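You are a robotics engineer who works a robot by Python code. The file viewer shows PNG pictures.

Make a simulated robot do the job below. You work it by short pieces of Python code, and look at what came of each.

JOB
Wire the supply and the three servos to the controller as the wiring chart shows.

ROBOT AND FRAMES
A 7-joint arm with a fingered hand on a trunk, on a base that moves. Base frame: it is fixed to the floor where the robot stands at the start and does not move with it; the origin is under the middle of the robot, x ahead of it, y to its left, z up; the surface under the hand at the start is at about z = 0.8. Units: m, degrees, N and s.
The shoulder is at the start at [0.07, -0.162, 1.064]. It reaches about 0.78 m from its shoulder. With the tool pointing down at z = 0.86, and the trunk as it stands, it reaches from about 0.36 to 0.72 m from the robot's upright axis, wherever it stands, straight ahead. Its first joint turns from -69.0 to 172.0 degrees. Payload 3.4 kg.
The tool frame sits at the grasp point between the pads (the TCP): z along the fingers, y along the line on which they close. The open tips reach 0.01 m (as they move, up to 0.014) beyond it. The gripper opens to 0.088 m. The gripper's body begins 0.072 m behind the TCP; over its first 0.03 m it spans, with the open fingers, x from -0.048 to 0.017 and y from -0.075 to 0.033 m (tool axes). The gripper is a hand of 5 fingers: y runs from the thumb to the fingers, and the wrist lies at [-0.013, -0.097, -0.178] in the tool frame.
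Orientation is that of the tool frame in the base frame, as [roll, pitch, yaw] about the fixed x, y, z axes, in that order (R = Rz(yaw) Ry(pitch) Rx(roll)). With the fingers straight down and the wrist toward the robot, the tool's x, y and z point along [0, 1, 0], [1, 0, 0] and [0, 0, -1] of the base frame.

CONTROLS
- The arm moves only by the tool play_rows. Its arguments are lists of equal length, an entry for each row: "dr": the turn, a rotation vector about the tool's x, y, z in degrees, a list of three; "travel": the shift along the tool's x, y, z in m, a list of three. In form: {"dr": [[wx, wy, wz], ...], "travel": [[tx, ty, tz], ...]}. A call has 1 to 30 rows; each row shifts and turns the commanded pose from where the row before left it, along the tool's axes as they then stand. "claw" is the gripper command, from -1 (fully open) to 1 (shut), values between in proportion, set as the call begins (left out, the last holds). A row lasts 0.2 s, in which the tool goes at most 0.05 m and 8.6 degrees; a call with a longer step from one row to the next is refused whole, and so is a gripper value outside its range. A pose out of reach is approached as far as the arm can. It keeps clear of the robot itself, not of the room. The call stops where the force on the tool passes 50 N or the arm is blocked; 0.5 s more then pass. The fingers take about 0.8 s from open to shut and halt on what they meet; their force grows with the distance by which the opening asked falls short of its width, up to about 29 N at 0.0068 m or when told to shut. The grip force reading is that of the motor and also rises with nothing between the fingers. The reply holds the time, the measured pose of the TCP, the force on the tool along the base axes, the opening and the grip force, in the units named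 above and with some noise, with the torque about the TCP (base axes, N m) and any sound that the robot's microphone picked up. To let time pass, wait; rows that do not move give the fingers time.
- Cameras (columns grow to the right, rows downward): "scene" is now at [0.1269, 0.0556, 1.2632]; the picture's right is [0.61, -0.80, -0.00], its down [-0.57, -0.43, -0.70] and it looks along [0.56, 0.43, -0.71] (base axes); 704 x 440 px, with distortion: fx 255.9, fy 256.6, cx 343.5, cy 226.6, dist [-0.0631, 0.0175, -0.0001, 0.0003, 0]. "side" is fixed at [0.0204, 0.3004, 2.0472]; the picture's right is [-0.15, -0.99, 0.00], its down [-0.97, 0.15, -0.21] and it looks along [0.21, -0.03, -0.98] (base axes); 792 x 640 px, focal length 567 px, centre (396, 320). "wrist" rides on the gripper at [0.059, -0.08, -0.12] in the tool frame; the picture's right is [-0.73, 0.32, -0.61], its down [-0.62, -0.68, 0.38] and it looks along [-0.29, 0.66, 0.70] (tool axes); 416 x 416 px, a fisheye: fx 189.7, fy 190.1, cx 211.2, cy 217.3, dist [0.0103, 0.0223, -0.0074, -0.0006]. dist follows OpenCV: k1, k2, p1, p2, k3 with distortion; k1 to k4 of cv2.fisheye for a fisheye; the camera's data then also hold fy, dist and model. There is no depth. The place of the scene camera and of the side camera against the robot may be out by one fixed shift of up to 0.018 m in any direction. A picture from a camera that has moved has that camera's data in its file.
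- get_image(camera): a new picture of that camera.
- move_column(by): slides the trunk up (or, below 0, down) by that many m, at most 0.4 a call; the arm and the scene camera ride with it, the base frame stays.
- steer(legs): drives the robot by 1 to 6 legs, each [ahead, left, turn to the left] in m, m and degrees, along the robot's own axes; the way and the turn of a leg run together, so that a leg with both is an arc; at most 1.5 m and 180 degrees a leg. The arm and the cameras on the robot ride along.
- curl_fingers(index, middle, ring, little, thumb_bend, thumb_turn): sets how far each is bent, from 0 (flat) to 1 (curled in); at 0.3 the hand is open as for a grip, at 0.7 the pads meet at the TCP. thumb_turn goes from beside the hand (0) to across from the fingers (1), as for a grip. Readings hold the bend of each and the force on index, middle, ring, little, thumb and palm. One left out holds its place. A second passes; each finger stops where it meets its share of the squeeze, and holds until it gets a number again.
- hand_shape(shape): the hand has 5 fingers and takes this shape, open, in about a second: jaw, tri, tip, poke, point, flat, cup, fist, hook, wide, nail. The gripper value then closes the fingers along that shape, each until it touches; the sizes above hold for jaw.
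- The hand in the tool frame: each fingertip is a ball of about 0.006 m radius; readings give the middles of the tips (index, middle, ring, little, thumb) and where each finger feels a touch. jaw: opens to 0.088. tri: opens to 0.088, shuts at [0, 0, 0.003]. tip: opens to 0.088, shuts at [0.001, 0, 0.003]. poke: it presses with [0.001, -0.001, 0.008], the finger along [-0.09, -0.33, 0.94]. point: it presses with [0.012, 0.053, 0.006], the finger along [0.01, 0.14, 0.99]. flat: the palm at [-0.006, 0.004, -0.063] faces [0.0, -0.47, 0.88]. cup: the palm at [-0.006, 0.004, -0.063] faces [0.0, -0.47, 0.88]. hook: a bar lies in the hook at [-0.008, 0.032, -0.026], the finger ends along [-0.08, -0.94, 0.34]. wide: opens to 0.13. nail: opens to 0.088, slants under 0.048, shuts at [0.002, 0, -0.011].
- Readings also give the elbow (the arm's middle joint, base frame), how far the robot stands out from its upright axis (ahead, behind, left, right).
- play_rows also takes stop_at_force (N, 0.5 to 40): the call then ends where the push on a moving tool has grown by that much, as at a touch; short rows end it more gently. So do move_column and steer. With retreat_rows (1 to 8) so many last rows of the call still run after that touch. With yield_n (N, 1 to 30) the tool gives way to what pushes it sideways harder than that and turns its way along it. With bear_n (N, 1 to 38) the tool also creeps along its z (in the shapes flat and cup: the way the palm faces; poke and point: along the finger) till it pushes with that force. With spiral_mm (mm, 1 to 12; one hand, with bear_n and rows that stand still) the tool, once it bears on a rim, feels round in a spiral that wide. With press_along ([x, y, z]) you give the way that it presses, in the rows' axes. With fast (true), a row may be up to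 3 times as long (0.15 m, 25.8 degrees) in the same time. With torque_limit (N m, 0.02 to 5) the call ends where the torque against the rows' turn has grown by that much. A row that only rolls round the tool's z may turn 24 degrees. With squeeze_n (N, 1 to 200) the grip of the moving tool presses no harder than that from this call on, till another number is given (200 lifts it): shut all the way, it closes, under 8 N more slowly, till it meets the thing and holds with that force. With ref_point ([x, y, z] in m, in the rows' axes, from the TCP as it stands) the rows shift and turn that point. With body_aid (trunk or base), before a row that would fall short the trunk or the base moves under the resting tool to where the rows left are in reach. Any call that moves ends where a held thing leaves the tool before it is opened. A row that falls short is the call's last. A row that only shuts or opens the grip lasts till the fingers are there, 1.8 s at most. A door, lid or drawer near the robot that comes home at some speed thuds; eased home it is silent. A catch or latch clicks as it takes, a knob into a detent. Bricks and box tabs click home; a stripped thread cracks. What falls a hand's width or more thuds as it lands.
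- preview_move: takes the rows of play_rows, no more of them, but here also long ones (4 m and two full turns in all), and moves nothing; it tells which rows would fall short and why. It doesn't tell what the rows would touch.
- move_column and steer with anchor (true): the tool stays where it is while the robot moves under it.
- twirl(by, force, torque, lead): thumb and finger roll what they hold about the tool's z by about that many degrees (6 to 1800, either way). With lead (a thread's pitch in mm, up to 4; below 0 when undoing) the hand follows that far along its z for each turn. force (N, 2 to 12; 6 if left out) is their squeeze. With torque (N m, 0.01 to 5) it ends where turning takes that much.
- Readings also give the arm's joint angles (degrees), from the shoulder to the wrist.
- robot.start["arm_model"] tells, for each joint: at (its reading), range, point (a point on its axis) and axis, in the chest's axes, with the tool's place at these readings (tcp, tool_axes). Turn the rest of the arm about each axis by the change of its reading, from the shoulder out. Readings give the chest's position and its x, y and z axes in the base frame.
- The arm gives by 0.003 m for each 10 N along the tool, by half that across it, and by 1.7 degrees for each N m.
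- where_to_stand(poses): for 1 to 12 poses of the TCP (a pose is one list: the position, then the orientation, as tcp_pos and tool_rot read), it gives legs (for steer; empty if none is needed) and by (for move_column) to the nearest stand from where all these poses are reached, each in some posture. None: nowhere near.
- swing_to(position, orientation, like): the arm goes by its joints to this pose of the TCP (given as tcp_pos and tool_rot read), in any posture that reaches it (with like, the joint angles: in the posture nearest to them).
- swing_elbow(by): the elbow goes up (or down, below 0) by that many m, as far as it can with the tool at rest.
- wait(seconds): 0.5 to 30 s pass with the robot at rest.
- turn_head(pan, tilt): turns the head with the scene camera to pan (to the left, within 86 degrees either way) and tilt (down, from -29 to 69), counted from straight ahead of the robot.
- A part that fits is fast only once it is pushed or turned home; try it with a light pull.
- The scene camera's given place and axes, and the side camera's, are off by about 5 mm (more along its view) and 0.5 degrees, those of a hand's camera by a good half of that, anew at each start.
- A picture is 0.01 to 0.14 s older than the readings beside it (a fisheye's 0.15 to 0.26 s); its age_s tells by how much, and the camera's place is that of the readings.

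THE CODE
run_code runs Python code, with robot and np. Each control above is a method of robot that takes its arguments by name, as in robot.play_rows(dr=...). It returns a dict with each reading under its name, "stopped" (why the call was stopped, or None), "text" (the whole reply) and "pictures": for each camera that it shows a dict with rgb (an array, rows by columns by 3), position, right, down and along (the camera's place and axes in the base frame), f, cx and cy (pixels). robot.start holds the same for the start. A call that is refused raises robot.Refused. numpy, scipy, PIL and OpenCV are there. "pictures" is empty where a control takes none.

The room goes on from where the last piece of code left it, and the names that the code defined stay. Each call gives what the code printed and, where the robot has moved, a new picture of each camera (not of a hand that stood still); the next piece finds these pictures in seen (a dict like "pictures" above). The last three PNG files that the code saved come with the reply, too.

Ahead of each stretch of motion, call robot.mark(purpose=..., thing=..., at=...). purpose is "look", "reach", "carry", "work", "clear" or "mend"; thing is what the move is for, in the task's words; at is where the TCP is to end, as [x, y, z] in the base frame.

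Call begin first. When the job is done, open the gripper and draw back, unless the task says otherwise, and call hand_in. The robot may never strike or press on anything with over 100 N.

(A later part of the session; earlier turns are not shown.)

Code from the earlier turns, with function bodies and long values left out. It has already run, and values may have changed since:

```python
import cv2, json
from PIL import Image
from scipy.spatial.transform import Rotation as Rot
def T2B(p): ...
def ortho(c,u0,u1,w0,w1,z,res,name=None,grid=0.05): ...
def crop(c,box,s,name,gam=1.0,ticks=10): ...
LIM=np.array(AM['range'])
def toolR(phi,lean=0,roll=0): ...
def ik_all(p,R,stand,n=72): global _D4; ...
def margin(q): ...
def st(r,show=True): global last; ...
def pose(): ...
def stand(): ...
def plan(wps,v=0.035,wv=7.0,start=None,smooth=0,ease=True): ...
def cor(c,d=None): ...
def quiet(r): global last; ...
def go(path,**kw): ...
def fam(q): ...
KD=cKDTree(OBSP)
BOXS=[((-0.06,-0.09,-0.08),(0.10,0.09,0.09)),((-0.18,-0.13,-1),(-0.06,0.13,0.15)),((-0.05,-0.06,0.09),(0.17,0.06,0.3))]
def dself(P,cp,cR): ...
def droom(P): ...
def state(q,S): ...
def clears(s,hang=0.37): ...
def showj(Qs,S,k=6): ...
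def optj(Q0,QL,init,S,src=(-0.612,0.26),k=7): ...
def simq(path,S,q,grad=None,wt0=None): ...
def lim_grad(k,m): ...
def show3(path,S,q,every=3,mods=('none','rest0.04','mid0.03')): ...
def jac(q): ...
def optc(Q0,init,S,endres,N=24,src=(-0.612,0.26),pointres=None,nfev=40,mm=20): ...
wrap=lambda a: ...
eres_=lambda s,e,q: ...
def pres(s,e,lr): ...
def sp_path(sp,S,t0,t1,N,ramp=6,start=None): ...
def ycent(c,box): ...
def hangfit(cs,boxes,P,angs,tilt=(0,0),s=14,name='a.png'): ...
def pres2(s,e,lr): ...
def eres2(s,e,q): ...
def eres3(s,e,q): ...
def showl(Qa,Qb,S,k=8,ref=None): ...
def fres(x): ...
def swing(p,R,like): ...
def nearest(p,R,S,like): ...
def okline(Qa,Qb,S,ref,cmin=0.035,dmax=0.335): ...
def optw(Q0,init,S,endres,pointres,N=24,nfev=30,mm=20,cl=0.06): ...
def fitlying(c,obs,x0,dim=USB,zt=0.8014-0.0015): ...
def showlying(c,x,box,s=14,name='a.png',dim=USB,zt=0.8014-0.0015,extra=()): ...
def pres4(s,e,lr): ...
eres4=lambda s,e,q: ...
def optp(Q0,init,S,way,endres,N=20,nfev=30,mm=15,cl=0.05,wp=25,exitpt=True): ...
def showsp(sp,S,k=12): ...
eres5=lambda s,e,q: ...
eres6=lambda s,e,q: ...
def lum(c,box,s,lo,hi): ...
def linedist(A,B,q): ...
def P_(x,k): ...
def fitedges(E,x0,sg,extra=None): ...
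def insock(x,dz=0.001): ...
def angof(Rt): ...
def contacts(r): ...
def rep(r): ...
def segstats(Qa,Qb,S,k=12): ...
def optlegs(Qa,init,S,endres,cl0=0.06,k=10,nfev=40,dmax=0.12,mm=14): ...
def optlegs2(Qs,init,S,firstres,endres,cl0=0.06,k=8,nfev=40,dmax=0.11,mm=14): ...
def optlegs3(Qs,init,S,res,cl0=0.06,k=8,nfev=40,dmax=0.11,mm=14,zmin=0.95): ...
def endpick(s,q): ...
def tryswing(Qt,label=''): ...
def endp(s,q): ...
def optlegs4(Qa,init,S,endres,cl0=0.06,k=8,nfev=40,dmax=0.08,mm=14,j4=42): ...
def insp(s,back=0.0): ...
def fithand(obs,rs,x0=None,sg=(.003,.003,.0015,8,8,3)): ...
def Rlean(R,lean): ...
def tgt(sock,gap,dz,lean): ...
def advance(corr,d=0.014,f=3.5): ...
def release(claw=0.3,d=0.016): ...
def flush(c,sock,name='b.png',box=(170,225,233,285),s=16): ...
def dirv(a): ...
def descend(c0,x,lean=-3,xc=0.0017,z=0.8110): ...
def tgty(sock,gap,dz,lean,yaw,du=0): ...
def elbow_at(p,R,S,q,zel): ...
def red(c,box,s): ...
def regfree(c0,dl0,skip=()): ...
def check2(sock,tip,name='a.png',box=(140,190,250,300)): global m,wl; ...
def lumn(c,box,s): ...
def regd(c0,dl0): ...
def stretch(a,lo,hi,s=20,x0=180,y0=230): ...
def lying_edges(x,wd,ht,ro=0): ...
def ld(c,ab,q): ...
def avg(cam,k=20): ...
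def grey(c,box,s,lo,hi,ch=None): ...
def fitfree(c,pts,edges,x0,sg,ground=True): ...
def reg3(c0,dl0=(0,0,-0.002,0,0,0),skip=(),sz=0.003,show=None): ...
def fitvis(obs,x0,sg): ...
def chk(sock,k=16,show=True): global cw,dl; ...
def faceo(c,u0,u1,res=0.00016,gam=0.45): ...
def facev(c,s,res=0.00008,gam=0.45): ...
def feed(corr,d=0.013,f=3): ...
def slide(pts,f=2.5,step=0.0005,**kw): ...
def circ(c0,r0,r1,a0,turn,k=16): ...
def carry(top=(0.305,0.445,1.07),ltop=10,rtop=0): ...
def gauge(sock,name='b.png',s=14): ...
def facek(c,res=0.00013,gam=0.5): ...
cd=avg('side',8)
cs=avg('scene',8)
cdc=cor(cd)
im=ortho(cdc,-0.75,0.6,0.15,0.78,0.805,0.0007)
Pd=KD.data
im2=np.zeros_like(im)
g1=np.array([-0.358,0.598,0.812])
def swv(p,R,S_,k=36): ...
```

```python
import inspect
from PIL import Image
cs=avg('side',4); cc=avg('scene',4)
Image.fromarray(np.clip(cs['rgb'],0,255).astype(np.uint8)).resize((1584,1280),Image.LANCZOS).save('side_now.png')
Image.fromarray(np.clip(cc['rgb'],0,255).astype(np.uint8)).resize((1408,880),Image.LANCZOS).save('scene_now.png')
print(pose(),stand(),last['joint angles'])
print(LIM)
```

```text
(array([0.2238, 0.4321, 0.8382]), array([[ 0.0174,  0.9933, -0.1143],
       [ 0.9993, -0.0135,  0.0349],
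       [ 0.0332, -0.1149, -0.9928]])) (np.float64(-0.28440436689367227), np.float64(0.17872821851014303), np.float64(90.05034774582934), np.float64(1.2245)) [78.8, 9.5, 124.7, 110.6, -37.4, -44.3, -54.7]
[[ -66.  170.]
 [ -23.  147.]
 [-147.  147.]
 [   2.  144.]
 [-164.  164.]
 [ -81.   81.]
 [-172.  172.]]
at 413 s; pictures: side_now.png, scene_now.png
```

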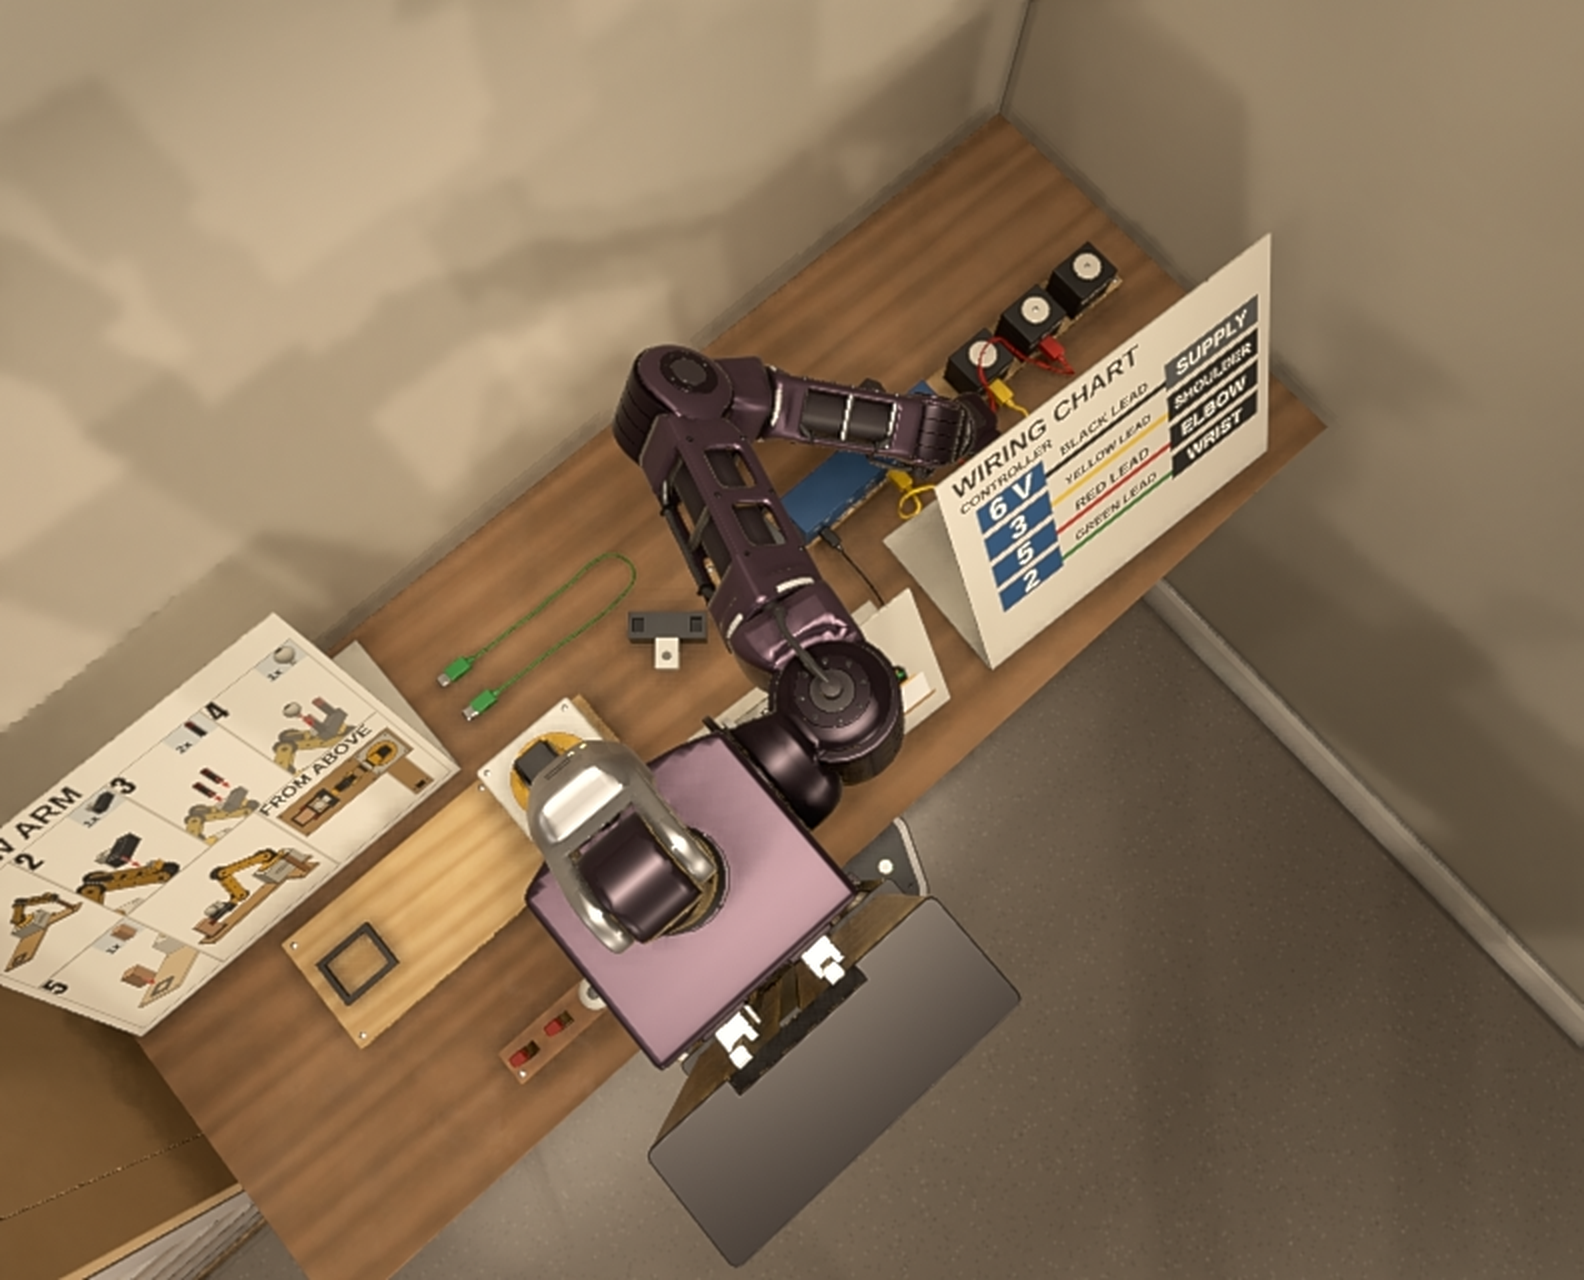

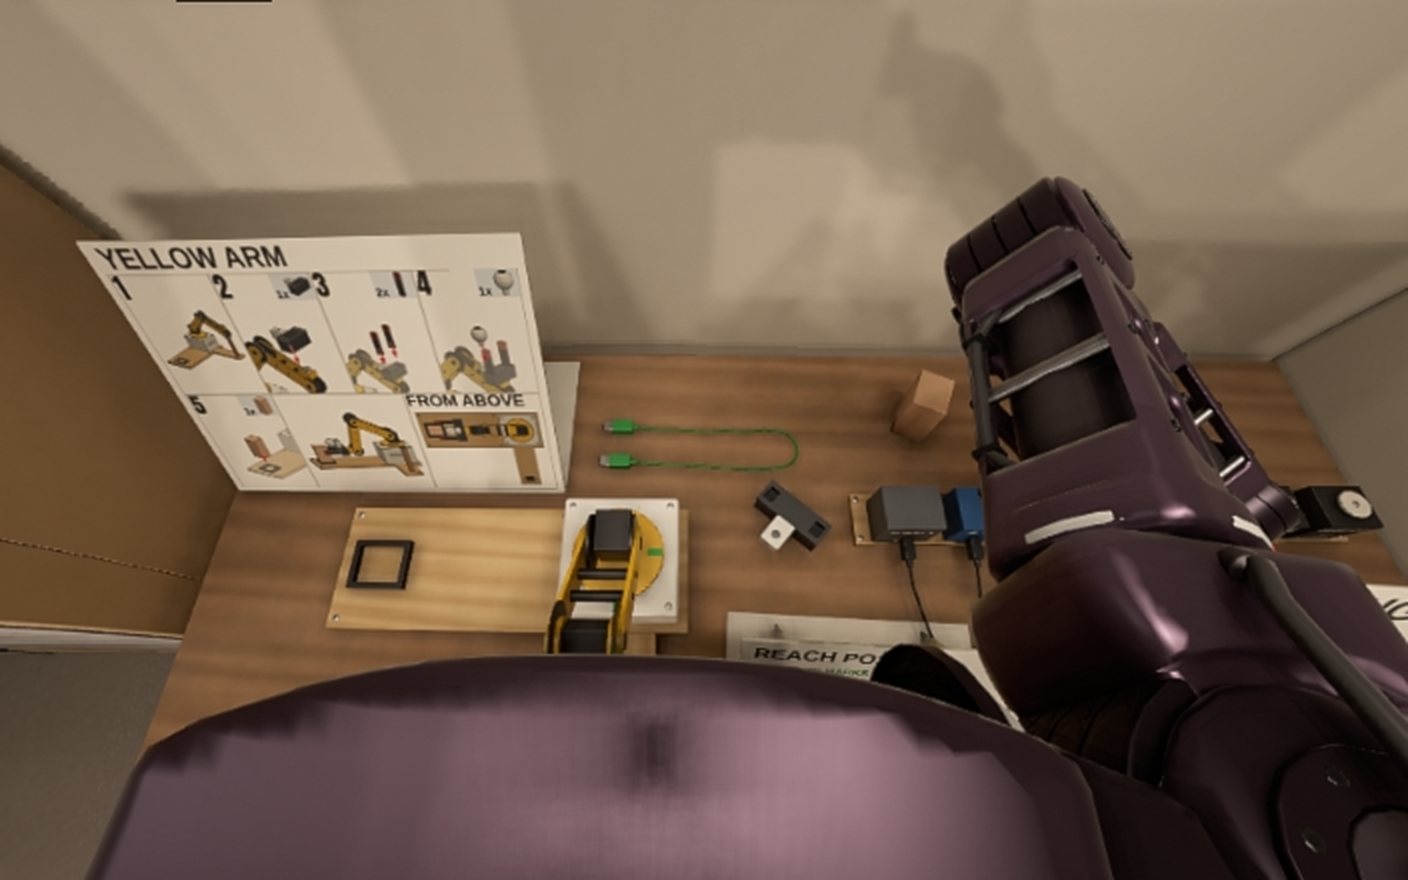

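```python
S=stand(); qn=np.array(last['joint angles'])
print('shoulder',state(qn,S)['sh'].round(3),'el',state(qn,S)['el'].round(3),'wr',state(qn,S)['wr'].round(3))
Pg=np.array([-0.356,0.598,0.812])
for su in (-0.284,-0.34):
  for z in (1.25,1.3,1.35,1.40,1.44):
    print('stand',su,z)
    R=toolR(179,-2,7)
    out=[s_ for s_ in ik_all(Pg,R,(su,0.179,90,z),48) if margin(s_['q'])>0]
    out.sort(key=lambda s_:(fam(s_['q']),-s_['q'][2]))
    for s_ in out:
        c_2=clears(state(s_['q'],(su,0.179,90,z)))
        if c_2[0]>0.005 and c_2[1]>0.0: print('   ',fam(s_['q']),s_['q'].round(),s_['el'].round(2),'m %.0f room %.3f self %.3f'%(margin(s_['q']),c_2[0],c_2[1]))
```

```text
9 self 0.137
    Rb [  72.    8. -134.   93. -153.   58.  -54.] [-0.16  0.54  1.19] m 11 room 0.029 self 0.137
    Rb [  76.    5. -140.   93. -151.   55.  -48.] [-0.17  0.54  1.2 ] m 7 room 0.029 self 0.136
    Rb [  79.    1. -146.   93. -150.   53.  -42.] [-0.19  0.55  1.22] m 1 room 0.029 self 0.134
stand -0.34 1.35
    Da [  6.  -1. -32.  81. -15. -61.  39.] [-0.2   0.3   1.05] m 20 room 0.010 self 0.089
    Da [  8.   2. -38.  81. -12. -62.  45.] [-0.18  0.32  1.05] m 19 room 0.015 self 0.093
    Da [ 11.   6. -45.  81.  -9. -63.  50.] [-0.17  0.33  1.05] m 18 room 0.019 self 0.098
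    Ra [ 15.   9. -51.  81.  -6. -63.  56.] [-0.15  0.34  1.06] m 18 room 0.024 self 0.102
    Ra [ 18.  11. -58.  81.  -4. -64.  62.] [-0.14  0.36  1.06] m 17 room 0.028 self 0.106
    Ra [ 22.  14. -65.  81.  -1. -64.  68.] [-0.13  0.38  1.07] m 17 room 0.029 self 0.110
    Ra [ 27.  15. -72.  81.   2. -64.  74.] [-0.13  0.39  1.08] m 17 room 0.029 self 0.113
    Ra [ 31.  16. -79.  81.   5. -64.  79.] [-0.12  0.41  1.09] m 17 room 0.029 self 0.116
    Ra [ 36.  17. -86.  81.   8. -63.  85.] [-0.12  0.43  1.1 ] m 18 room 0.029 self 0.119
    Ra [ 40.  17. -94.  81.  10. -62.  91.] [-0.12  0.44  1.12] m 19 room 0.029 self 0.121
    Ra [  45.   16. -101.   81.   13.  -61.   97.] [-0.12  0.46  1.13] m 20 room 0.029 self 0.123
    Ra [  49.   15. -108.   81.   16.  -60.  103.] [-0.13  0.47  1.15] m 21 room 0.029 self 0.124
    Ra [  54.   14. -115.   81.   18.  -59.  108.] [-0.13  0.49  1.16] m 22 room 0.029 self 0.125
    Ra [  58.   11. -122.   81.   20.  -57.  114.] [-0.14  0.5   1.17] m 24 room 0.029 self 0.125
    Ra [  61.    9. -129.   81.   22.  -55.  120.] [-0.16  0.51  1.19] m 18 room 0.029 self 0.125
    Ra [  65.    6. -135.   81.   24.  -53.  126.] [-0.17  0.52  1.2 ] m 12 room 0.029 self 0.124
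    Ra [  68.    2. -142.   81.   26.  -51.  132.] [-0.18  0.53  1.21] m 5 room 0.029 self 0.123
    Rb [  54.   14. -115.   81. -162.   59.  -72.] [-0.13  0.49  1.16] m 2 room 0.029 self 0.125
    Rb [  58.   11. -122.   81. -160.   57.  -66.] [-0.14  0.5   1.17] m 4 room 0.029 self 0.125
    Rb [  61.    9. -129.   81. -158.   55.  -60.] [-0.16  0.51  1.19] m 6 room 0.029 self 0.125
    Rb [  65.    6. -135.   81. -156.   53.  -54.] [-0.17  0.52  1.2 ] m 8 room 0.029 self 0.124
    Rb [  68.    2. -142.   81. -154.   51.  -48.] [-0.18  0.53  1.21] m 5 room 0.029 self 0.123
stand -0.34 1.4
    Da [  4. -11. -18.  66. -22. -46.  30.] [-0.25  0.3   1.1 ] m 12 room 0.011 self 0.076
    Da [  6.  -7. -24.  66. -20. -47.  36.] [-0.23  0.31  1.1 ] m 16 room 0.016 self 0.080
    Da [  8.  -4. -31.  66. -18. -49.  42.] [-0.22  0.31  1.1 ] m 19 room 0.022 self 0.084
    Da [ 10.  -1. -37.  66. -15. -50.  47.] [-0.2   0.32  1.1 ] m 22 room 0.026 self 0.088
    Da [ 12.   2. -44.  66. -13. -51.  53.] [-0.19  0.33  1.1 ] m 25 room 0.029 self 0.092
    Db [   4.  -11.  -18.   66.  158.   46. -150.] [-0.25  0.3   1.1 ] m 6 room 0.011 self 0.076
    Db [   6.   -7.  -24.   66.  160.   47. -144.] [-0.23  0.31  1.1 ] m 4 room 0.016 self 0.080
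    Db [   8.   -4.  -31.   66.  162.   49. -138.] [-0.22  0.31  1.1 ] m 2 room 0.022 self 0.084
    Ra [ 15.   5. -50.  66. -10. -52.  58.] [-0.18  0.35  1.11] m 28 room 0.029 self 0.095
    Ra [ 18.   7. -57.  66.  -7. -52.  64.] [-0.17  0.36  1.11] m 29 room 0.029 self 0.098
    Ra [ 21.   9. -64.  66.  -5. -53.  69.] [-0.16  0.37  1.12] m 28 room 0.029 self 0.101
    Ra [ 25.  10. -71.  66.  -2. -53.  75.] [-0.15  0.39  1.12] m 28 room 0.029 self 0.104
    Ra [ 28.  11. -78.  66.   1. -53.  80.] [-0.15  0.4   1.13] m 28 room 0.029 self 0.106
    Ra [ 32.  12. -85.  66.   4. -53.  85.] [-0.15  0.41  1.14] m 28 room 0.029 self 0.108
    Ra [ 36.  12. -93.  66.   7. -53.  91.] [-0.14  0.43  1.15] m 28 room 0.029 self 0.109
    Ra [  40.   11. -100.   66.    9.  -52.   96.] [-0.15  0.44  1.16] m 29 room 0.029 self 0.111
    Ra [  43.   10. -107.   66.   12.  -51.  102.] [-0.15  0.45  1.17] m 30 room 0.029 self 0.111
    Ra [  47.    9. -114.   66.   15.  -50.  107.] [-0.16  0.47  1.18] m 31 room 0.029 self 0.112
    Ra [  50.    7. -121.   66.   17.  -49.  113.] [-0.16  0.48  1.19] m 26 room 0.029 self 0.111
    Ra [  53.    5. -128.   66.   19.  -48.  119.] [-0.17  0.49  1.2 ] m 19 room 0.029 self 0.111
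    Ra [  56.    3. -135.   66.   22.  -46.  124.] [-0.19  0.49  1.21] m 12 room 0.029 self 0.110
    Ra [  59.    0. -141.   66.   24.  -44.  130.] [-0.2   0.5   1.22] m 6 room 0.029 self 0.109
    Rb [  50.    7. -121.   66. -163.   49.  -67.] [-0.16  0.48  1.19] m 1 room 0.029 self 0.111
    Rb [  53.    5. -128.   66. -161.   48.  -61.] [-0.17  0.49  1.2 ] m 3 room 0.029 self 0.111
    Rb [  56.    3. -135.   66. -158.   46.  -56.] [-0.19  0.49  1.21] m 6 room 0.029 self 0.110
    Rb [  59.    0. -141.   66. -156.   44.  -50.] [-0.2   0.5   1.22] m 6 room 0.029 self 0.109
stand -0.34 1.44
    Da [  9. -21.   6.  49. -34. -29.  19.] [-0.29  0.32  1.16] m 2 room 0.029 self 0.064
    Da [  8. -18.  -1.  49. -32. -31.  25.] [-0.28  0.32  1.15] m 5 room 0.029 self 0.067
    Da [  9. -15.  -8.  49. -30. -33.  30.] [-0.26  0.32  1.15] m 8 room 0.029 self 0.070
    Da [  9. -12. -15.  49. -28. -34.  35.] [-0.25  0.32  1.15] m 11 room 0.029 self 0.072
    Da [ 10. -10. -21.  49. -26. -36.  41.] [-0.24  0.33  1.15] m 13 room 0.029 self 0.075
    Da [ 11.  -7. -28.  49. -23. -37.  46.] [-0.23  0.33  1.15] m 16 room 0.029 self 0.078
    Da [ 13.  -5. -35.  49. -20. -38.  51.] [-0.22  0.34  1.15] m 18 room 0.029 self 0.081
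    Da [ 15.  -2. -42.  49. -18. -40.  56.] [-0.21  0.35  1.15] m 21 room 0.029 self 0.084
    Db [   9.  -21.    6.   49.  146.   29. -161.] [-0.29  0.32  1.16] m 2 room 0.029 self 0.064
    Db [   8.  -18.   -1.   49.  148.   31. -155.] [-0.28  0.32  1.15] m 5 room 0.029 self 0.067
    Db [   9.  -15.   -8.   49.  150.   33. -150.] [-0.26  0.32  1.15] m 8 room 0.029 self 0.070
    Db [   9.  -12.  -15.   49.  152.   34. -145.] [-0.25  0.32  1.15] m 11 room 0.029 self 0.072
    Db [  10.  -10.  -21.   49.  154.   36. -139.] [-0.24  0.33  1.15] m 10 room 0.029 self 0.075
    Db [  11.   -7.  -28.   49.  157.   37. -134.] [-0.23  0.33  1.15] m 7 room 0.029 self 0.078
    Db [  13.   -5.  -35.   49.  160.   38. -129.] [-0.22  0.34  1.15] m 4 room 0.029 self 0.081
    Db [  15.   -2.  -42.   49.  162.   40. -124.] [-0.21  0.35  1.15] m 2 room 0.029 self 0.084
    Ra [ 17.  -0. -49.  49. -15. -40.  61.] [-0.2   0.36  1.15] m 23 room 0.029 self 0.086
    Ra [ 19.   1. -56.  49. -12. -41.  66.] [-0.2   0.36  1.15] m 24 room 0.029 self 0.089
    Ra [ 21.   3. -63.  49.  -9. -42.  71.] [-0.19  0.37  1.16] m 26 room 0.029 self 0.091
    Ra [ 24.   4. -70.  49.  -6. -42.  76.] [-0.19  0.38  1.16] m 27 room 0.029 self 0.093
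    Ra [ 27.   5. -77.  49.  -3. -43.  81.] [-0.18  0.39  1.17] m 28 room 0.029 self 0.094
    Ra [ 30.   5. -84.  49.   0. -43.  86.] [-0.18  0.4   1.17] m 28 room 0.029 self 0.096
    Ra [ 32.   5. -91.  49.   3. -42.  91.] [-0.18  0.41  1.18] m 28 room 0.029 self 0.097
    Ra [ 35.   5. -98.  49.   6. -42.  96.] [-0.18  0.42  1.18] m 28 room 0.029 self 0.097
    Ra [  38.    5. -106.   49.    9.  -42.  101.] [-0.18  0.43  1.19] m 28 room 0.029 self 0.098
    Ra [  41.    4. -113.   49.   12.  -41.  106.] [-0.19  0.44  1.2 ] m 27 room 0.029 self 0.098
    Ra [  43.    2. -120.   49.   15.  -40.  111.] [-0.19  0.45  1.21] m 25 room 0.029 self 0.097
    Ra [  46.    1. -127.   49.   18.  -39.  116.] [-0.2   0.46  1.21] m 20 room 0.029 self 0.097
    Ra [  48.   -1. -134.   49.   21.  -38.  121.] [-0.21  0.46  1.22] m 13 room 0.029 self 0.096
    Ra [  50.   -3. -141.   49.   23.  -37.  126.] [-0.22  0.47  1.23] m 6 room 0.029 self 0.095
    Rb [  46.    1. -127.   49. -162.   39.  -64.] [-0.2   0.46  1.21] m 2 room 0.029 self 0.097
    Rb [  48.   -1. -134.   49. -159.   38.  -59.] [-0.21  0.46  1.22] m 5 room 0.029 self 0.096
    Rb [  50.   -3. -141.   49. -157.   37.  -54.] [-0.22  0.47  1.23] m 6 room 0.029 self 0.095
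at 413 s; pictures: none, as the robot has not moved
```

```python
for z in (1.33,1.36,1.38,1.40,1.42):
    S_=(S[0],S[1],S[2],z); R=toolR(179,-2,7)
    out=[s_ for s_ in ik_all(Pg,R,S_,48) if margin(s_['q'])>8 and s_['q'][5]<0]
    out.sort(key=lambda s_:-s_['q'][2]); print('z',z)
    for s_ in out[::3]:
        c_2=clears(state(s_['q'],S_))
        if c_2[0]>0.005 and c_2[1]>0.0: print('   ',fam(s_['q']),s_['q'].round(),s_['el'].round(2),'m %.0f room %.3f self %.3f'%(margin(s_['q']),c_2[0],c_2[1]))
print(state(qn,S)['sh'].round(3),state(qn,S)['el'].round(3),state(qn,S)['wr'].round(3))
```

```text
z 1.33
    Ra [ 23.   5. -63.  78.  -4. -69.  67.] [-0.12  0.38  1.05] m 12 room 0.029 self 0.094
    Ra [ 35.   9. -83.  78.   7. -69.  83.] [-0.11  0.43  1.08] m 12 room 0.029 self 0.104
    Ra [  48.    8. -104.   78.   17.  -66.   99.] [-0.11  0.48  1.12] m 15 room 0.029 self 0.111
    Ra [  60.    3. -123.   78.   27.  -60.  115.] [-0.13  0.51  1.16] m 21 room 0.029 self 0.114
z 1.36
    Da [  6. -13. -28.  70. -25. -56.  39.] [-0.21  0.31  1.07] m 10 room 0.014 self 0.072
    Ra [ 14.  -3. -46.  70. -15. -60.  54.] [-0.16  0.34  1.07] m 20 room 0.024 self 0.082
    Ra [ 23.   3. -65.  70.  -5. -63.  70.] [-0.13  0.38  1.08] m 18 room 0.029 self 0.092
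    Ra [ 35.   6. -86.  70.   6. -63.  85.] [-0.12  0.43  1.11] m 18 room 0.029 self 0.100
    Ra [  47.    5. -106.   70.   16.  -60.  101.] [-0.12  0.47  1.14] m 21 room 0.029 self 0.105
    Ra [  57.    0. -126.   70.   26.  -55.  116.] [-0.15  0.5   1.18] m 21 room 0.029 self 0.107
z 1.38
    Da [  7. -15. -24.  63. -28. -50.  38.] [-0.22  0.31  1.09] m 8 room 0.018 self 0.069
    Da [ 13.  -6. -43.  63. -18. -55.  53.] [-0.18  0.34  1.09] m 17 room 0.027 self 0.078
    Ra [ 21.   1. -62.  63.  -8. -58.  68.] [-0.15  0.37  1.1 ] m 23 room 0.029 self 0.087
    Ra [ 32.   4. -82.  63.   3. -58.  83.] [-0.13  0.41  1.12] m 23 room 0.029 self 0.094
    Ra [  43.    4. -103.   63.   13.  -57.   98.] [-0.13  0.45  1.15] m 24 room 0.029 self 0.099
    Ra [  53.   -1. -123.   63.   23.  -53.  113.] [-0.15  0.48  1.18] m 22 room 0.029 self 0.101
z 1.4
    Da [  9. -14. -25.  56. -29. -46.  43.] [-0.21  0.32  1.11] m 9 room 0.028 self 0.069
    Da [ 15.  -6. -45.  56. -19. -50.  57.] [-0.18  0.35  1.11] m 17 room 0.029 self 0.077
    Ra [ 23.  -1. -65.  56.  -8. -53.  71.] [-0.15  0.38  1.12] m 22 room 0.029 self 0.084
    Ra [ 32.   2. -85.  56.   3. -53.  85.] [-0.14  0.42  1.14] m 25 room 0.029 self 0.090
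    Ra [  42.    1. -106.   56.   14.  -52.  100.] [-0.15  0.45  1.16] m 24 room 0.029 self 0.094
    Ra [  50.   -3. -126.   56.   24.  -48.  114.] [-0.17  0.47  1.19] m 20 room 0.029 self 0.095
z 1.42
    Da [ 12. -15. -26.  47. -31. -40.  48.] [-0.22  0.34  1.14] m 8 room 0.029 self 0.067
    Ra [ 17.  -8. -46.  47. -20. -45.  61.] [-0.19  0.36  1.14] m 15 room 0.029 self 0.074
    Ra [ 24.  -3. -66.  47.  -9. -47.  74.] [-0.17  0.38  1.14] m 20 room 0.029 self 0.080
    Ra [ 32.  -2. -87.  47.   3. -48.  87.] [-0.16  0.41  1.16] m 21 room 0.029 self 0.085
    Ra [  40.   -3. -108.   47.   14.  -46.  101.] [-0.17  0.44  1.18] m 20 room 0.029 self 0.087
    Ra [  47.   -6. -128.   47.   25.  -43.  114.] [-0.18  0.46  1.2 ] m 17 room 0.029 self 0.087
[-0.125  0.249  1.225] [-0.051  0.541  1.151] [0.145 0.416 1.028]
at 413 s; pictures: none, as the robot has not moved
```

```python
Sg=(S[0],S[1],S[2],1.40)
Rg=toolR(179,-2,7)
for like in ([15,-6,-45,56,-19,-50,57],[23,-1,-65,56,-8,-53,71]):
    qg=nearest(Pg,Rg,Sg,np.array(like))
    pth=plan([((-0.35,0.595,0.88),toolR(179,0,5)),((-0.2,0.57,0.96),toolR(170,0,0)),((0.15,0.55,1.0),toolR(140,0,0))],start=(Pg,Rg),smooth=6)
    e=show3(pth,Sg,qg,every=0)
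    o=simq(pth,Sg,qg)
    for k in range(0,len(o),2): print('   ',pth[k+1][0].round(2),o[k][0].round(),state(o[k][0],Sg)['el'].round(2),np.round(clears(state(o[k][0],Sg))[:2],3))
swv((0.15,0.55,1.0),toolR(140,0,0),Sg,36)
```

```text
none min room 0.039 self 0.080 lead 0.108 0.107 at [ 0  0  3 17] margin 1 at 7 err 0.000 end [-21.  51.   8. 108.  20. -64.  57.] [0.12 0.21 1.21]
rest0.04 min room 0.039 self 0.081 lead 0.108 0.107 at [ 0  0  3 13] margin 0 at 7 err 0.000 end [-16.  74. -17. 108.  20. -54.  87.] [0.17 0.25 1.3 ]
mid0.03 min room 0.039 self 0.079 lead 0.108 0.107 at [ 0  0  3 17] margin 2 at 7 err 0.000 end [-18.  43.  13. 108.  18. -67.  47.] [0.09 0.21 1.18]
    [-0.35  0.6   0.83] [ 14.  -5. -46.  63. -18. -55.  56.] [-0.17  0.34  1.11] [0.039 0.08 ]
    [-0.33  0.59  0.89] [ 10.   1. -45.  85. -17. -69.  52.] [-0.14  0.32  1.1 ] [0.065 0.09 ]
    [-0.27  0.58  0.92] [  5.  10. -42. 101. -16. -75.  50.] [-0.09  0.3   1.1 ] [0.068 0.107]
    [-0.21  0.57  0.95] [  1.  18. -37. 114. -13. -79.  50.] [-0.05  0.27  1.1 ] [0.079 0.115]
    [-0.14  0.57  0.97] [ -3.  25. -29. 119.  -8. -79.  52.] [-0.    0.26  1.11] [0.096 0.121]
    [-0.07  0.56  0.97] [ -8.  33. -20. 121.  -2. -77.  54.] [0.03 0.24 1.13] [0.094 0.132]
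    [-0.    0.56  0.98] [-12.  39. -11. 120.   5. -74.  56.] [0.07 0.23 1.16] [0.083 0.144]
    [0.06 0.55 0.99] [-16.  45.  -2. 116.  11. -70.  58.] [0.09 0.21 1.18] [0.075 0.155]
    [0.13 0.55 1.  ] [-20.  50.   6. 110.  18. -65.  57.] [0.11 0.21 1.21] [0.08  0.165]
none min room 0.039 self 0.088 lead 0.108 0.107 at [ 0  0  3 17] margin 0 at 7 err 0.000 end [-22.  61.  -1. 108.  21. -60.  70.] [0.15 0.22 1.25]
rest0.04 min room 0.039 self 0.088 lead 0.108 0.107 at [ 0  0  3 12] margin 0 at 7 err 0.000 end [-15.  75. -19. 108.  20. -54.  88.] [0.17 0.25 1.31]
mid0.03 min room 0.039 self 0.088 lead 0.108 0.107 at [ 0  0  3 17] margin 0 at 7 err 0.000 end [-21.  55.   4. 108.  20. -62.  63.] [0.13 0.21 1.23]
    [-0.35  0.6   0.83] [ 22.   1. -65.  63.  -8. -58.  71.] [-0.14  0.38  1.12] [0.039 0.088]
    [-0.33  0.59  0.89] [ 21.   9. -64.  85.  -7. -73.  68.] [-0.1   0.37  1.12] [0.065 0.102]
    [-0.27  0.58  0.92] [ 18.  20. -61. 101.  -7. -79.  69.] [-0.04  0.35  1.12] [0.089 0.122]
    [-0.21  0.57  0.95] [  5.  23. -44. 114. -10. -81.  58.] [-0.02  0.3   1.11] [0.082 0.132]
    [-0.14  0.57  0.97] [  0.  31. -36. 119.  -6. -80.  59.] [0.02 0.27 1.13] [0.08  0.142]
    [-0.07  0.56  0.97] [ -4.  39. -28. 121.  -1. -77.  63.] [0.06 0.26 1.15] [0.083 0.153]
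    [-0.    0.56  0.98] [ -9.  47. -19. 120.   6. -73.  66.] [0.09 0.24 1.18] [0.083 0.166]
    [0.06 0.55 0.99] [-15.  54. -10. 116.  12. -68.  69.] [0.12 0.23 1.21] [0.084 0.178]
    [0.13 0.55 1.  ] [-20.  60.  -2. 110.  19. -61.  70.] [0.14 0.22 1.24] [0.09  0.188]
    [  92.   13.  143.  108.  -19.  -52. -126.] [-0.04  0.55  1.39] m 4 room 0.107 self 0.161
    [  87.    7.  137.  108.  -20.  -54. -116.] [-0.07  0.55  1.36] m 10 room 0.107 self 0.157
    [  81.    2.  131.  108.  -21.  -58. -106.] [-0.1   0.55  1.34] m 16 room 0.107 self 0.147
    [ 76.  -3. 124. 108. -21. -61. -97.] [-0.12  0.54  1.31] m 20 room 0.107 self 0.137
    [ 69.  -7. 117. 108. -20. -64. -87.] [-0.14  0.53  1.28] m 16 room 0.107 self 0.125
    [ 62. -10. 109. 108. -19. -66. -78.] [-0.15  0.52  1.25] m 13 room 0.107 self 0.113
    [ 55. -12. 101. 108. -17. -69. -70.] [-0.16  0.5   1.22] m 11 room 0.107 self 0.103
    [ 47. -13.  93. 108. -15. -72. -61.] [-0.16  0.47  1.19] m 9 room 0.107 self 0.095
    [ 40. -13.  85. 108. -13. -74. -52.] [-0.16  0.45  1.17] m 7 room 0.107 self 0.089
    [ 32. -11.  77. 108. -10. -75. -43.] [-0.16  0.42  1.14] m 6 room 0.107 self 0.086
    [ 25.  -9.  69. 108.  -7. -77. -34.] [-0.15  0.39  1.12] m 4 room 0.102 self 0.087
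    [ 18.  -6.  61. 108.  -4. -77. -26.] [-0.13  0.36  1.11] m 4 room 0.080 self 0.091
    [ 12.  -2.  54. 108.  -1. -78. -17.] [-0.11  0.33  1.1 ] m 3 room 0.069 self 0.098
    [  6.   3.  47. 108.   2. -78.  -8.] [-0.09  0.3   1.1 ] m 3 room 0.068 self 0.108
    [  1.   8.  41. 108.   5. -77.   1.] [-0.06  0.28  1.1 ] m 4 room 0.066 self 0.110
    [ -4.  14.  35. 108.   8. -76.  10.] [-0.03  0.25  1.1 ] m 5 room 0.058 self 0.107
    [ -8.  20.  30. 108.  11. -74.  19.] [-0.    0.23  1.12] m 7 room 0.053 self 0.110
    [-12.  27.  25. 108.  14. -73.  27.] [0.03 0.22 1.13] m 8 room 0.054 self 0.119
    [-15.  34.  20. 108.  16. -70.  36.] [0.06 0.21 1.15] m 11 room 0.059 self 0.131
    [-18.  41.  15. 108.  18. -68.  45.] [0.08 0.21 1.17] m 13 room 0.068 self 0.146
    [-20.  48.  10. 108.  19. -65.  54.] [0.11 0.21 1.2 ] m 16 room 0.080 self 0.162
    [-21.  56.   4. 108.  20. -62.  63.] [0.13 0.21 1.23] m 19 room 0.087 self 0.178
    [-22.  63.  -3. 108.  21. -59.  72.] [0.15 0.22 1.26] m 22 room 0.095 self 0.194
    [-19.  70. -11. 108.  21. -56.  82.] [0.16 0.24 1.29] m 25 room 0.104 self 0.208
    [-11.  77. -26. 108.  20. -53.  92.] [0.17 0.26 1.32] m 28 room 0.107 self 0.220
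    [ 21.  83. -64. 108.  19. -50. 102.] [0.18 0.28 1.35] m 31 room 0.107 self 0.227
    [  80.   82. -129.  108.   16.  -48.  113.] [0.18 0.31 1.37] m 18 room 0.107 self 0.227
at 413 s; pictures: none, as the robot has not moved
```

```python
cw=avg('wrist',8)
crop(cw,(90,130,330,370),5,'a.png',gam=0.55,ticks=20)
crop(cs,(420,140,560,270),9,'b.png',gam=0.7,ticks=20)
p0,R0n=pose()
lift=plan([(p0+np.array([0,0.001,0.03]),toolR(89,2,6)),(p0+np.array([-0.002,0.02,0.065]),toolR(90,7,4)),((0.2,0.53,0.93),toolR(105,5,0))],smooth=5,v=0.025)
show3(lift,S,qn,every=0)
o=simq(lift,S,qn); print(len(lift),o[-1][0].round())
```

```text
none min room 0.021 self 0.124 lead 0.045 0.107 at [0 7 1 7] margin 18 at 7 err 0.000 end [ 91.  -5. 116. 113. -52. -35. -55.] [-0.13  0.56  1.22]
rest0.04 min room 0.021 self 0.127 lead 0.045 0.107 at [0 7 1 7] margin 12 at 7 err 0.000 end [ 73. -11.  97. 113. -54. -53. -36.] [-0.15  0.54  1.13]
mid0.03 min room 0.021 self 0.130 lead 0.045 0.107 at [0 7 1 7] margin 15 at 7 err 0.000 end [ 85.  -8. 110. 113. -54. -41. -48.] [-0.14  0.56  1.19]
9 [ 91.  -5. 116. 113. -52. -35. -55.]
at 413 s; pictures: a.png, b.png
```

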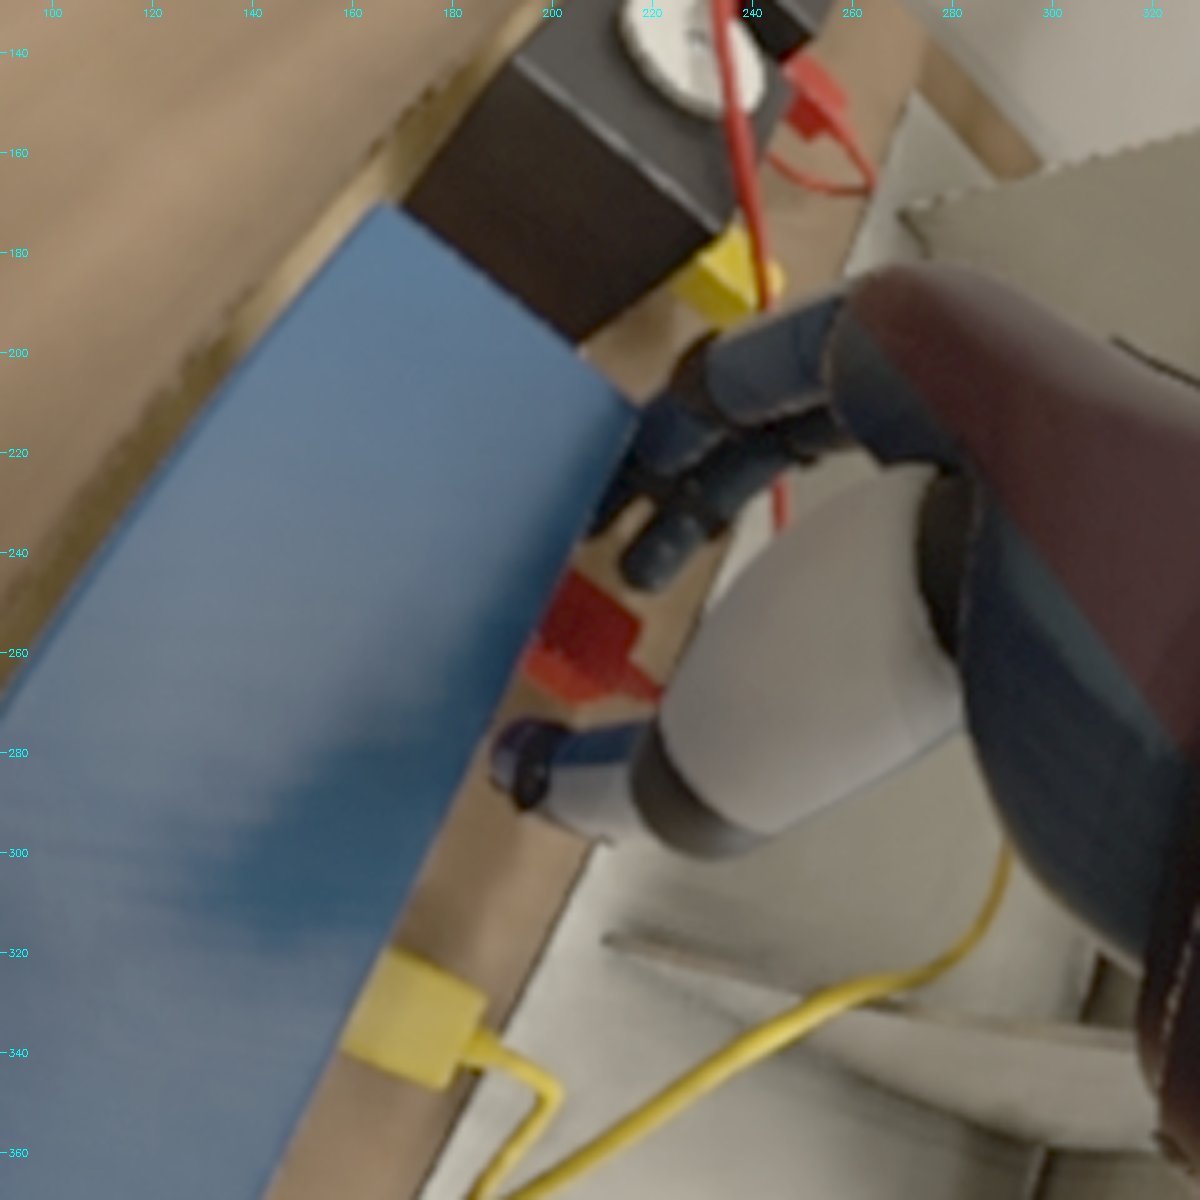

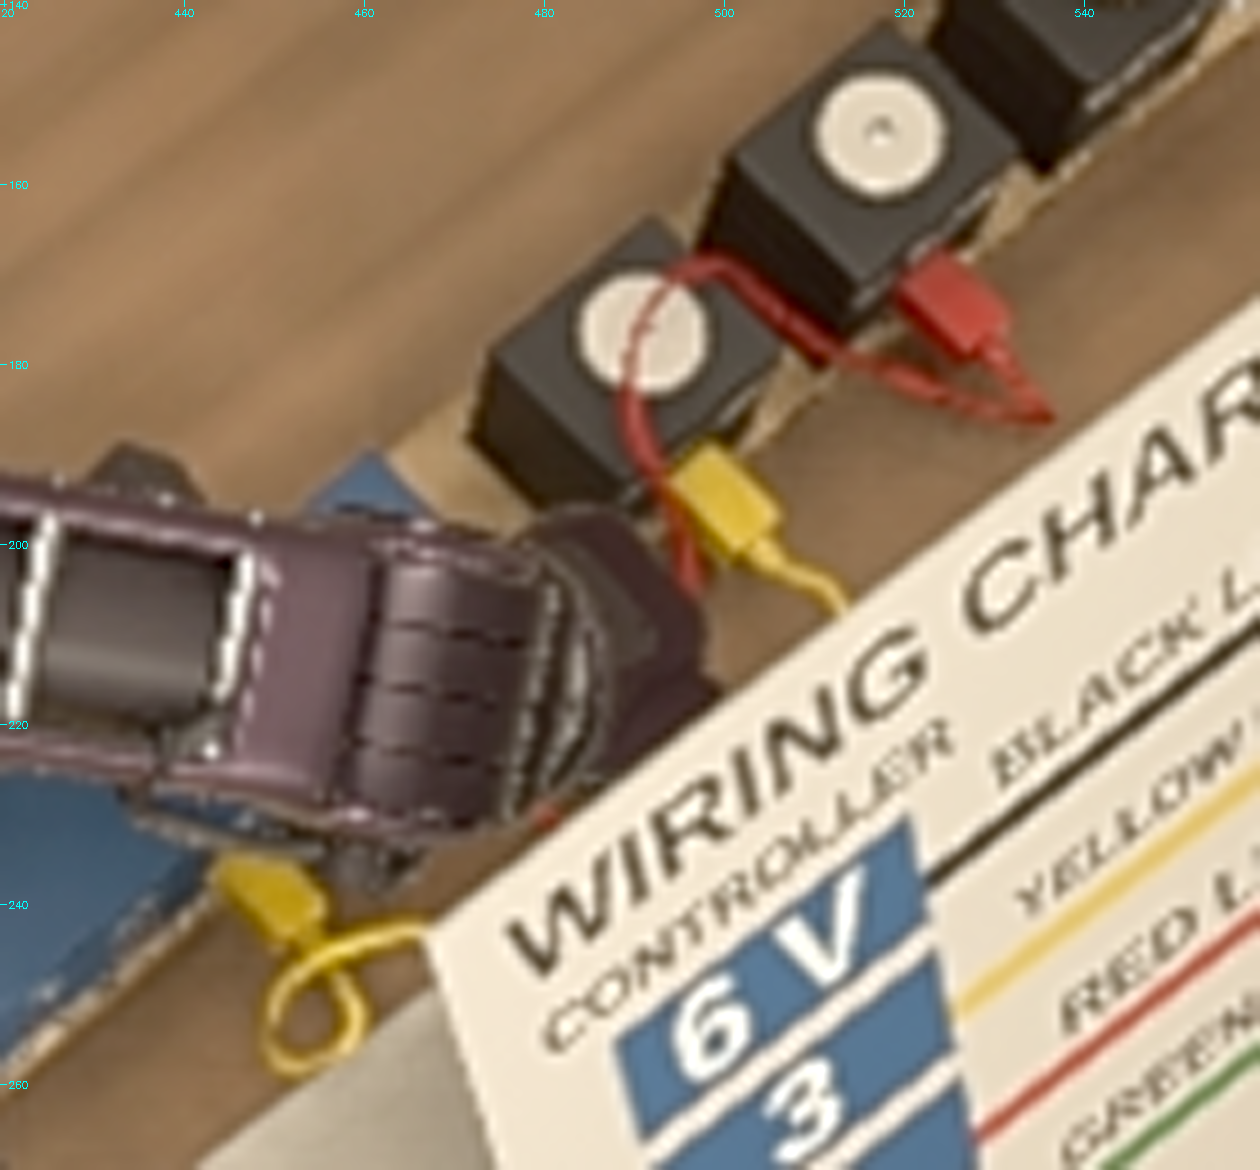

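```python
Sg=(S[0],S[1],S[2],1.42)
Qa=o[-1][0].copy()
Pe=np.array([-0.31,0.59,0.95]); Re=toolR(176,0,3)
qe=nearest(Pe,Re,Sg,np.array([20,10,-60,90,-5,-65,70])); print(qe.round(),np.round(clears(state(qe,Sg))[:2],3))
def endres(s,q): return np.r_[(s['p']-Pe)*[15,30,15],Rot.from_matrix(s['R']@Re.T).as_rotvec()*5,(q[2]+55)/30]
for K in (1,2,3):
    init=[Qa+(qe-Qa)*(i+1)/K for i in range(K)]
    Qs=optlegs4(Qa,init,Sg,endres,cl0=0.09,k=8,nfev=40)
    globals()['Qs%d'%K]=Qs
```

```text
[ 21.  13. -62.  97.  -7. -81.  67.] [0.081 0.11 ]
cost 13.61
   [ -6. -15.  18. 113.  -3. -70. -19.] p [-0.102  0.573  0.961] el [-0.19  0.24  1.12] room 0.070 self 0.070 dev 0.103 sink 0.000 len 0.60
cost 3.29
   [  1.  -3.  34.  98. -43. -68.   3.] p [0.154 0.481 0.959] el [-0.13  0.28  1.11] room 0.086 self 0.094 dev 0.090 sink 0.000 len 0.34
   [ -1.   1. -32. 102. -22. -69.  38.] p [-0.284  0.589  0.954] el [-0.13  0.27  1.11] room 0.077 self 0.089 dev 0.085 sink 0.000 len 0.49
cost 1.76
   [ 28.  -4.  66. 102. -16. -67. -19.] p [0.209 0.571 1.046] el [-0.12  0.41  1.15] room 0.123 self 0.098 dev 0.069 sink 0.000 len 0.19
   [ -7.  15.   8. 111.  -6. -67.  16.] p [0.039 0.599 0.998] el [-0.04  0.24  1.12] room 0.089 self 0.098 dev 0.054 sink 0.000 len 0.24
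   [  2.   7. -39. 103. -17. -68.  46.] p [-0.292  0.589  0.955] el [-0.1   0.28  1.11] room 0.088 self 0.098 dev 0.027 sink 0.000 len 0.34
at 413 s; pictures: none, as the robot has not moved
```

```python
robot.mark(purpose='clear',thing='red lead',at=T2B(np.array([0.2,0.53,0.93])).tolist())
r=go(lift,stop_at_force=None) if False else go(lift)
print(r['stopped'],pose()[0].round(4),last['joint angles'])
if not r['stopped']:
    robot.mark(purpose='reach',thing='green lead',at=T2B(np.array([-0.356,0.598,0.812])).tolist())
    r=robot.move_column(by=float(1.42-stand()[3])); st(r)
    S=stand(); print(S,pose()[0].round(3),last['joint angles'])
```

```text
t 415.5 stop  p [0.2005 0.5277 0.9297] phi 105.2 zdir [ 0.023 -0.086 -0.996] F [-0.5 -0.4 -0.5] w 0.032 gf 0.1
   q [94.8, -3.1, 120.7, 112.7, -47.7, -31.0, -62.4] el [-0.117  0.556  1.24 ] stand [-0.283  0.178 90.046  1.23 ]
None [0.2005 0.5277 0.9297] [94.8, -3.1, 120.7, 112.7, -47.7, -31.0, -62.4]
t 418.4 stop None p [0.2006 0.5291 1.118 ] phi 105.0 zdir [ 0.023 -0.086 -0.996] F [-0.1  0.3  0.3] w 0.032 gf 0.0
   q [94.1, -3.1, 120.7, 112.4, -47.2, -31.1, -62.3] el [-0.115  0.557  1.43 ] stand [-0.284  0.178 90.046  1.423]
(np.float64(-0.2836261379201178), np.float64(0.17752640335600314), np.float64(90.04550723158347), np.float64(1.423)) [0.201 0.529 1.118] [94.1, -3.1, 120.7, 112.4, -47.2, -31.1, -62.3]
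at 418 s; pictures: scene, wrist, side
```

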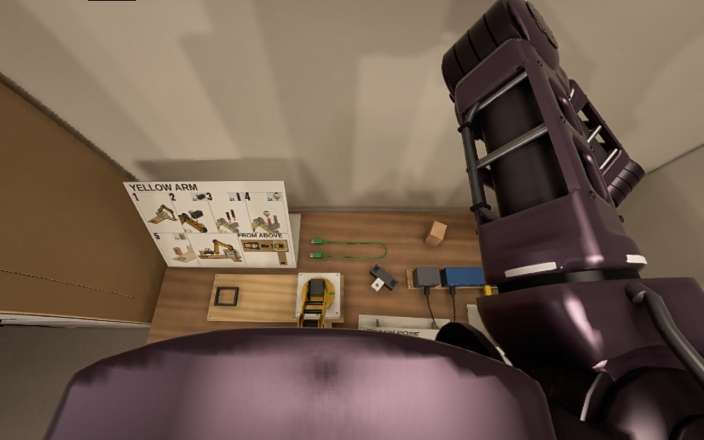

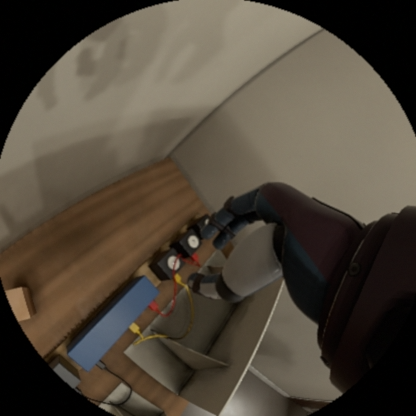

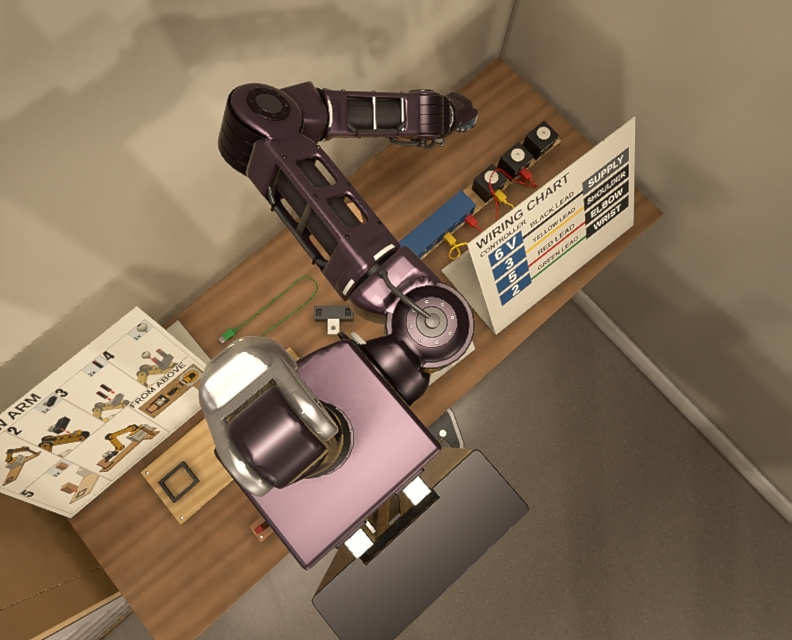

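```python
cs=avg('side',12); cw=avg('wrist',12); cs_6=cs; cw_6=cw
crop(cs,(390,110,570,300),7,'a.png',gam=0.7,ticks=20)
crop(cw,(60,200,260,400),6,'b.png',gam=0.6,ticks=20)
Qa=np.array(last['joint angles'])
Pe=np.array([-0.31,0.592,0.95]); Re=toolR(176,0,-4)
def endres(s,q): return np.r_[(s['p']-Pe)*[25,40,25],Rot.from_matrix(s['R']@Re.T).as_rotvec()*6,(q[2]+55)/20]
Qs2=optlegs4(Qa,[Qs3[2]*0.6+Qs3[1]*0.4,Qs3[3]],S,endres,cl0=0.09,k=8,nfev=60,dmax=0.09,mm=10)
Qs3=optlegs4(Qa,list(Qs3[1:]),S,endres,cl0=0.09,k=8,nfev=60,mm=10)
```

```text
cost 3.28
   [  0.  -4.  42. 105.  -7. -72.   9.] p [0.1   0.524 0.956] el [-0.12  0.27  1.11] room 0.086 self 0.094 dev 0.100 sink 0.000 len 0.41
   [  0.   2. -40. 101. -28. -71.  48.] p [-0.297  0.582  0.957] el [-0.13  0.27  1.11] room 0.078 self 0.094 dev 0.073 sink 0.000 len 0.44
cost 1.56
   [ 29.  -4.  71. 101.  -8. -71. -18.] p [0.194 0.572 1.034] el [-0.12  0.41  1.16] room 0.119 self 0.098 dev 0.070 sink 0.000 len 0.20
   [ -6.  14.   4. 108. -10. -71.  22.] p [0.012 0.59  0.978] el [-0.05  0.24  1.12] room 0.089 self 0.097 dev 0.055 sink 0.000 len 0.25
   [  7.   9. -49. 100. -23. -71.  57.] p [-0.303  0.591  0.956] el [-0.09  0.31  1.12] room 0.088 self 0.097 dev 0.027 sink 0.000 len 0.32
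at 418 s; pictures: a.png, b.png
```

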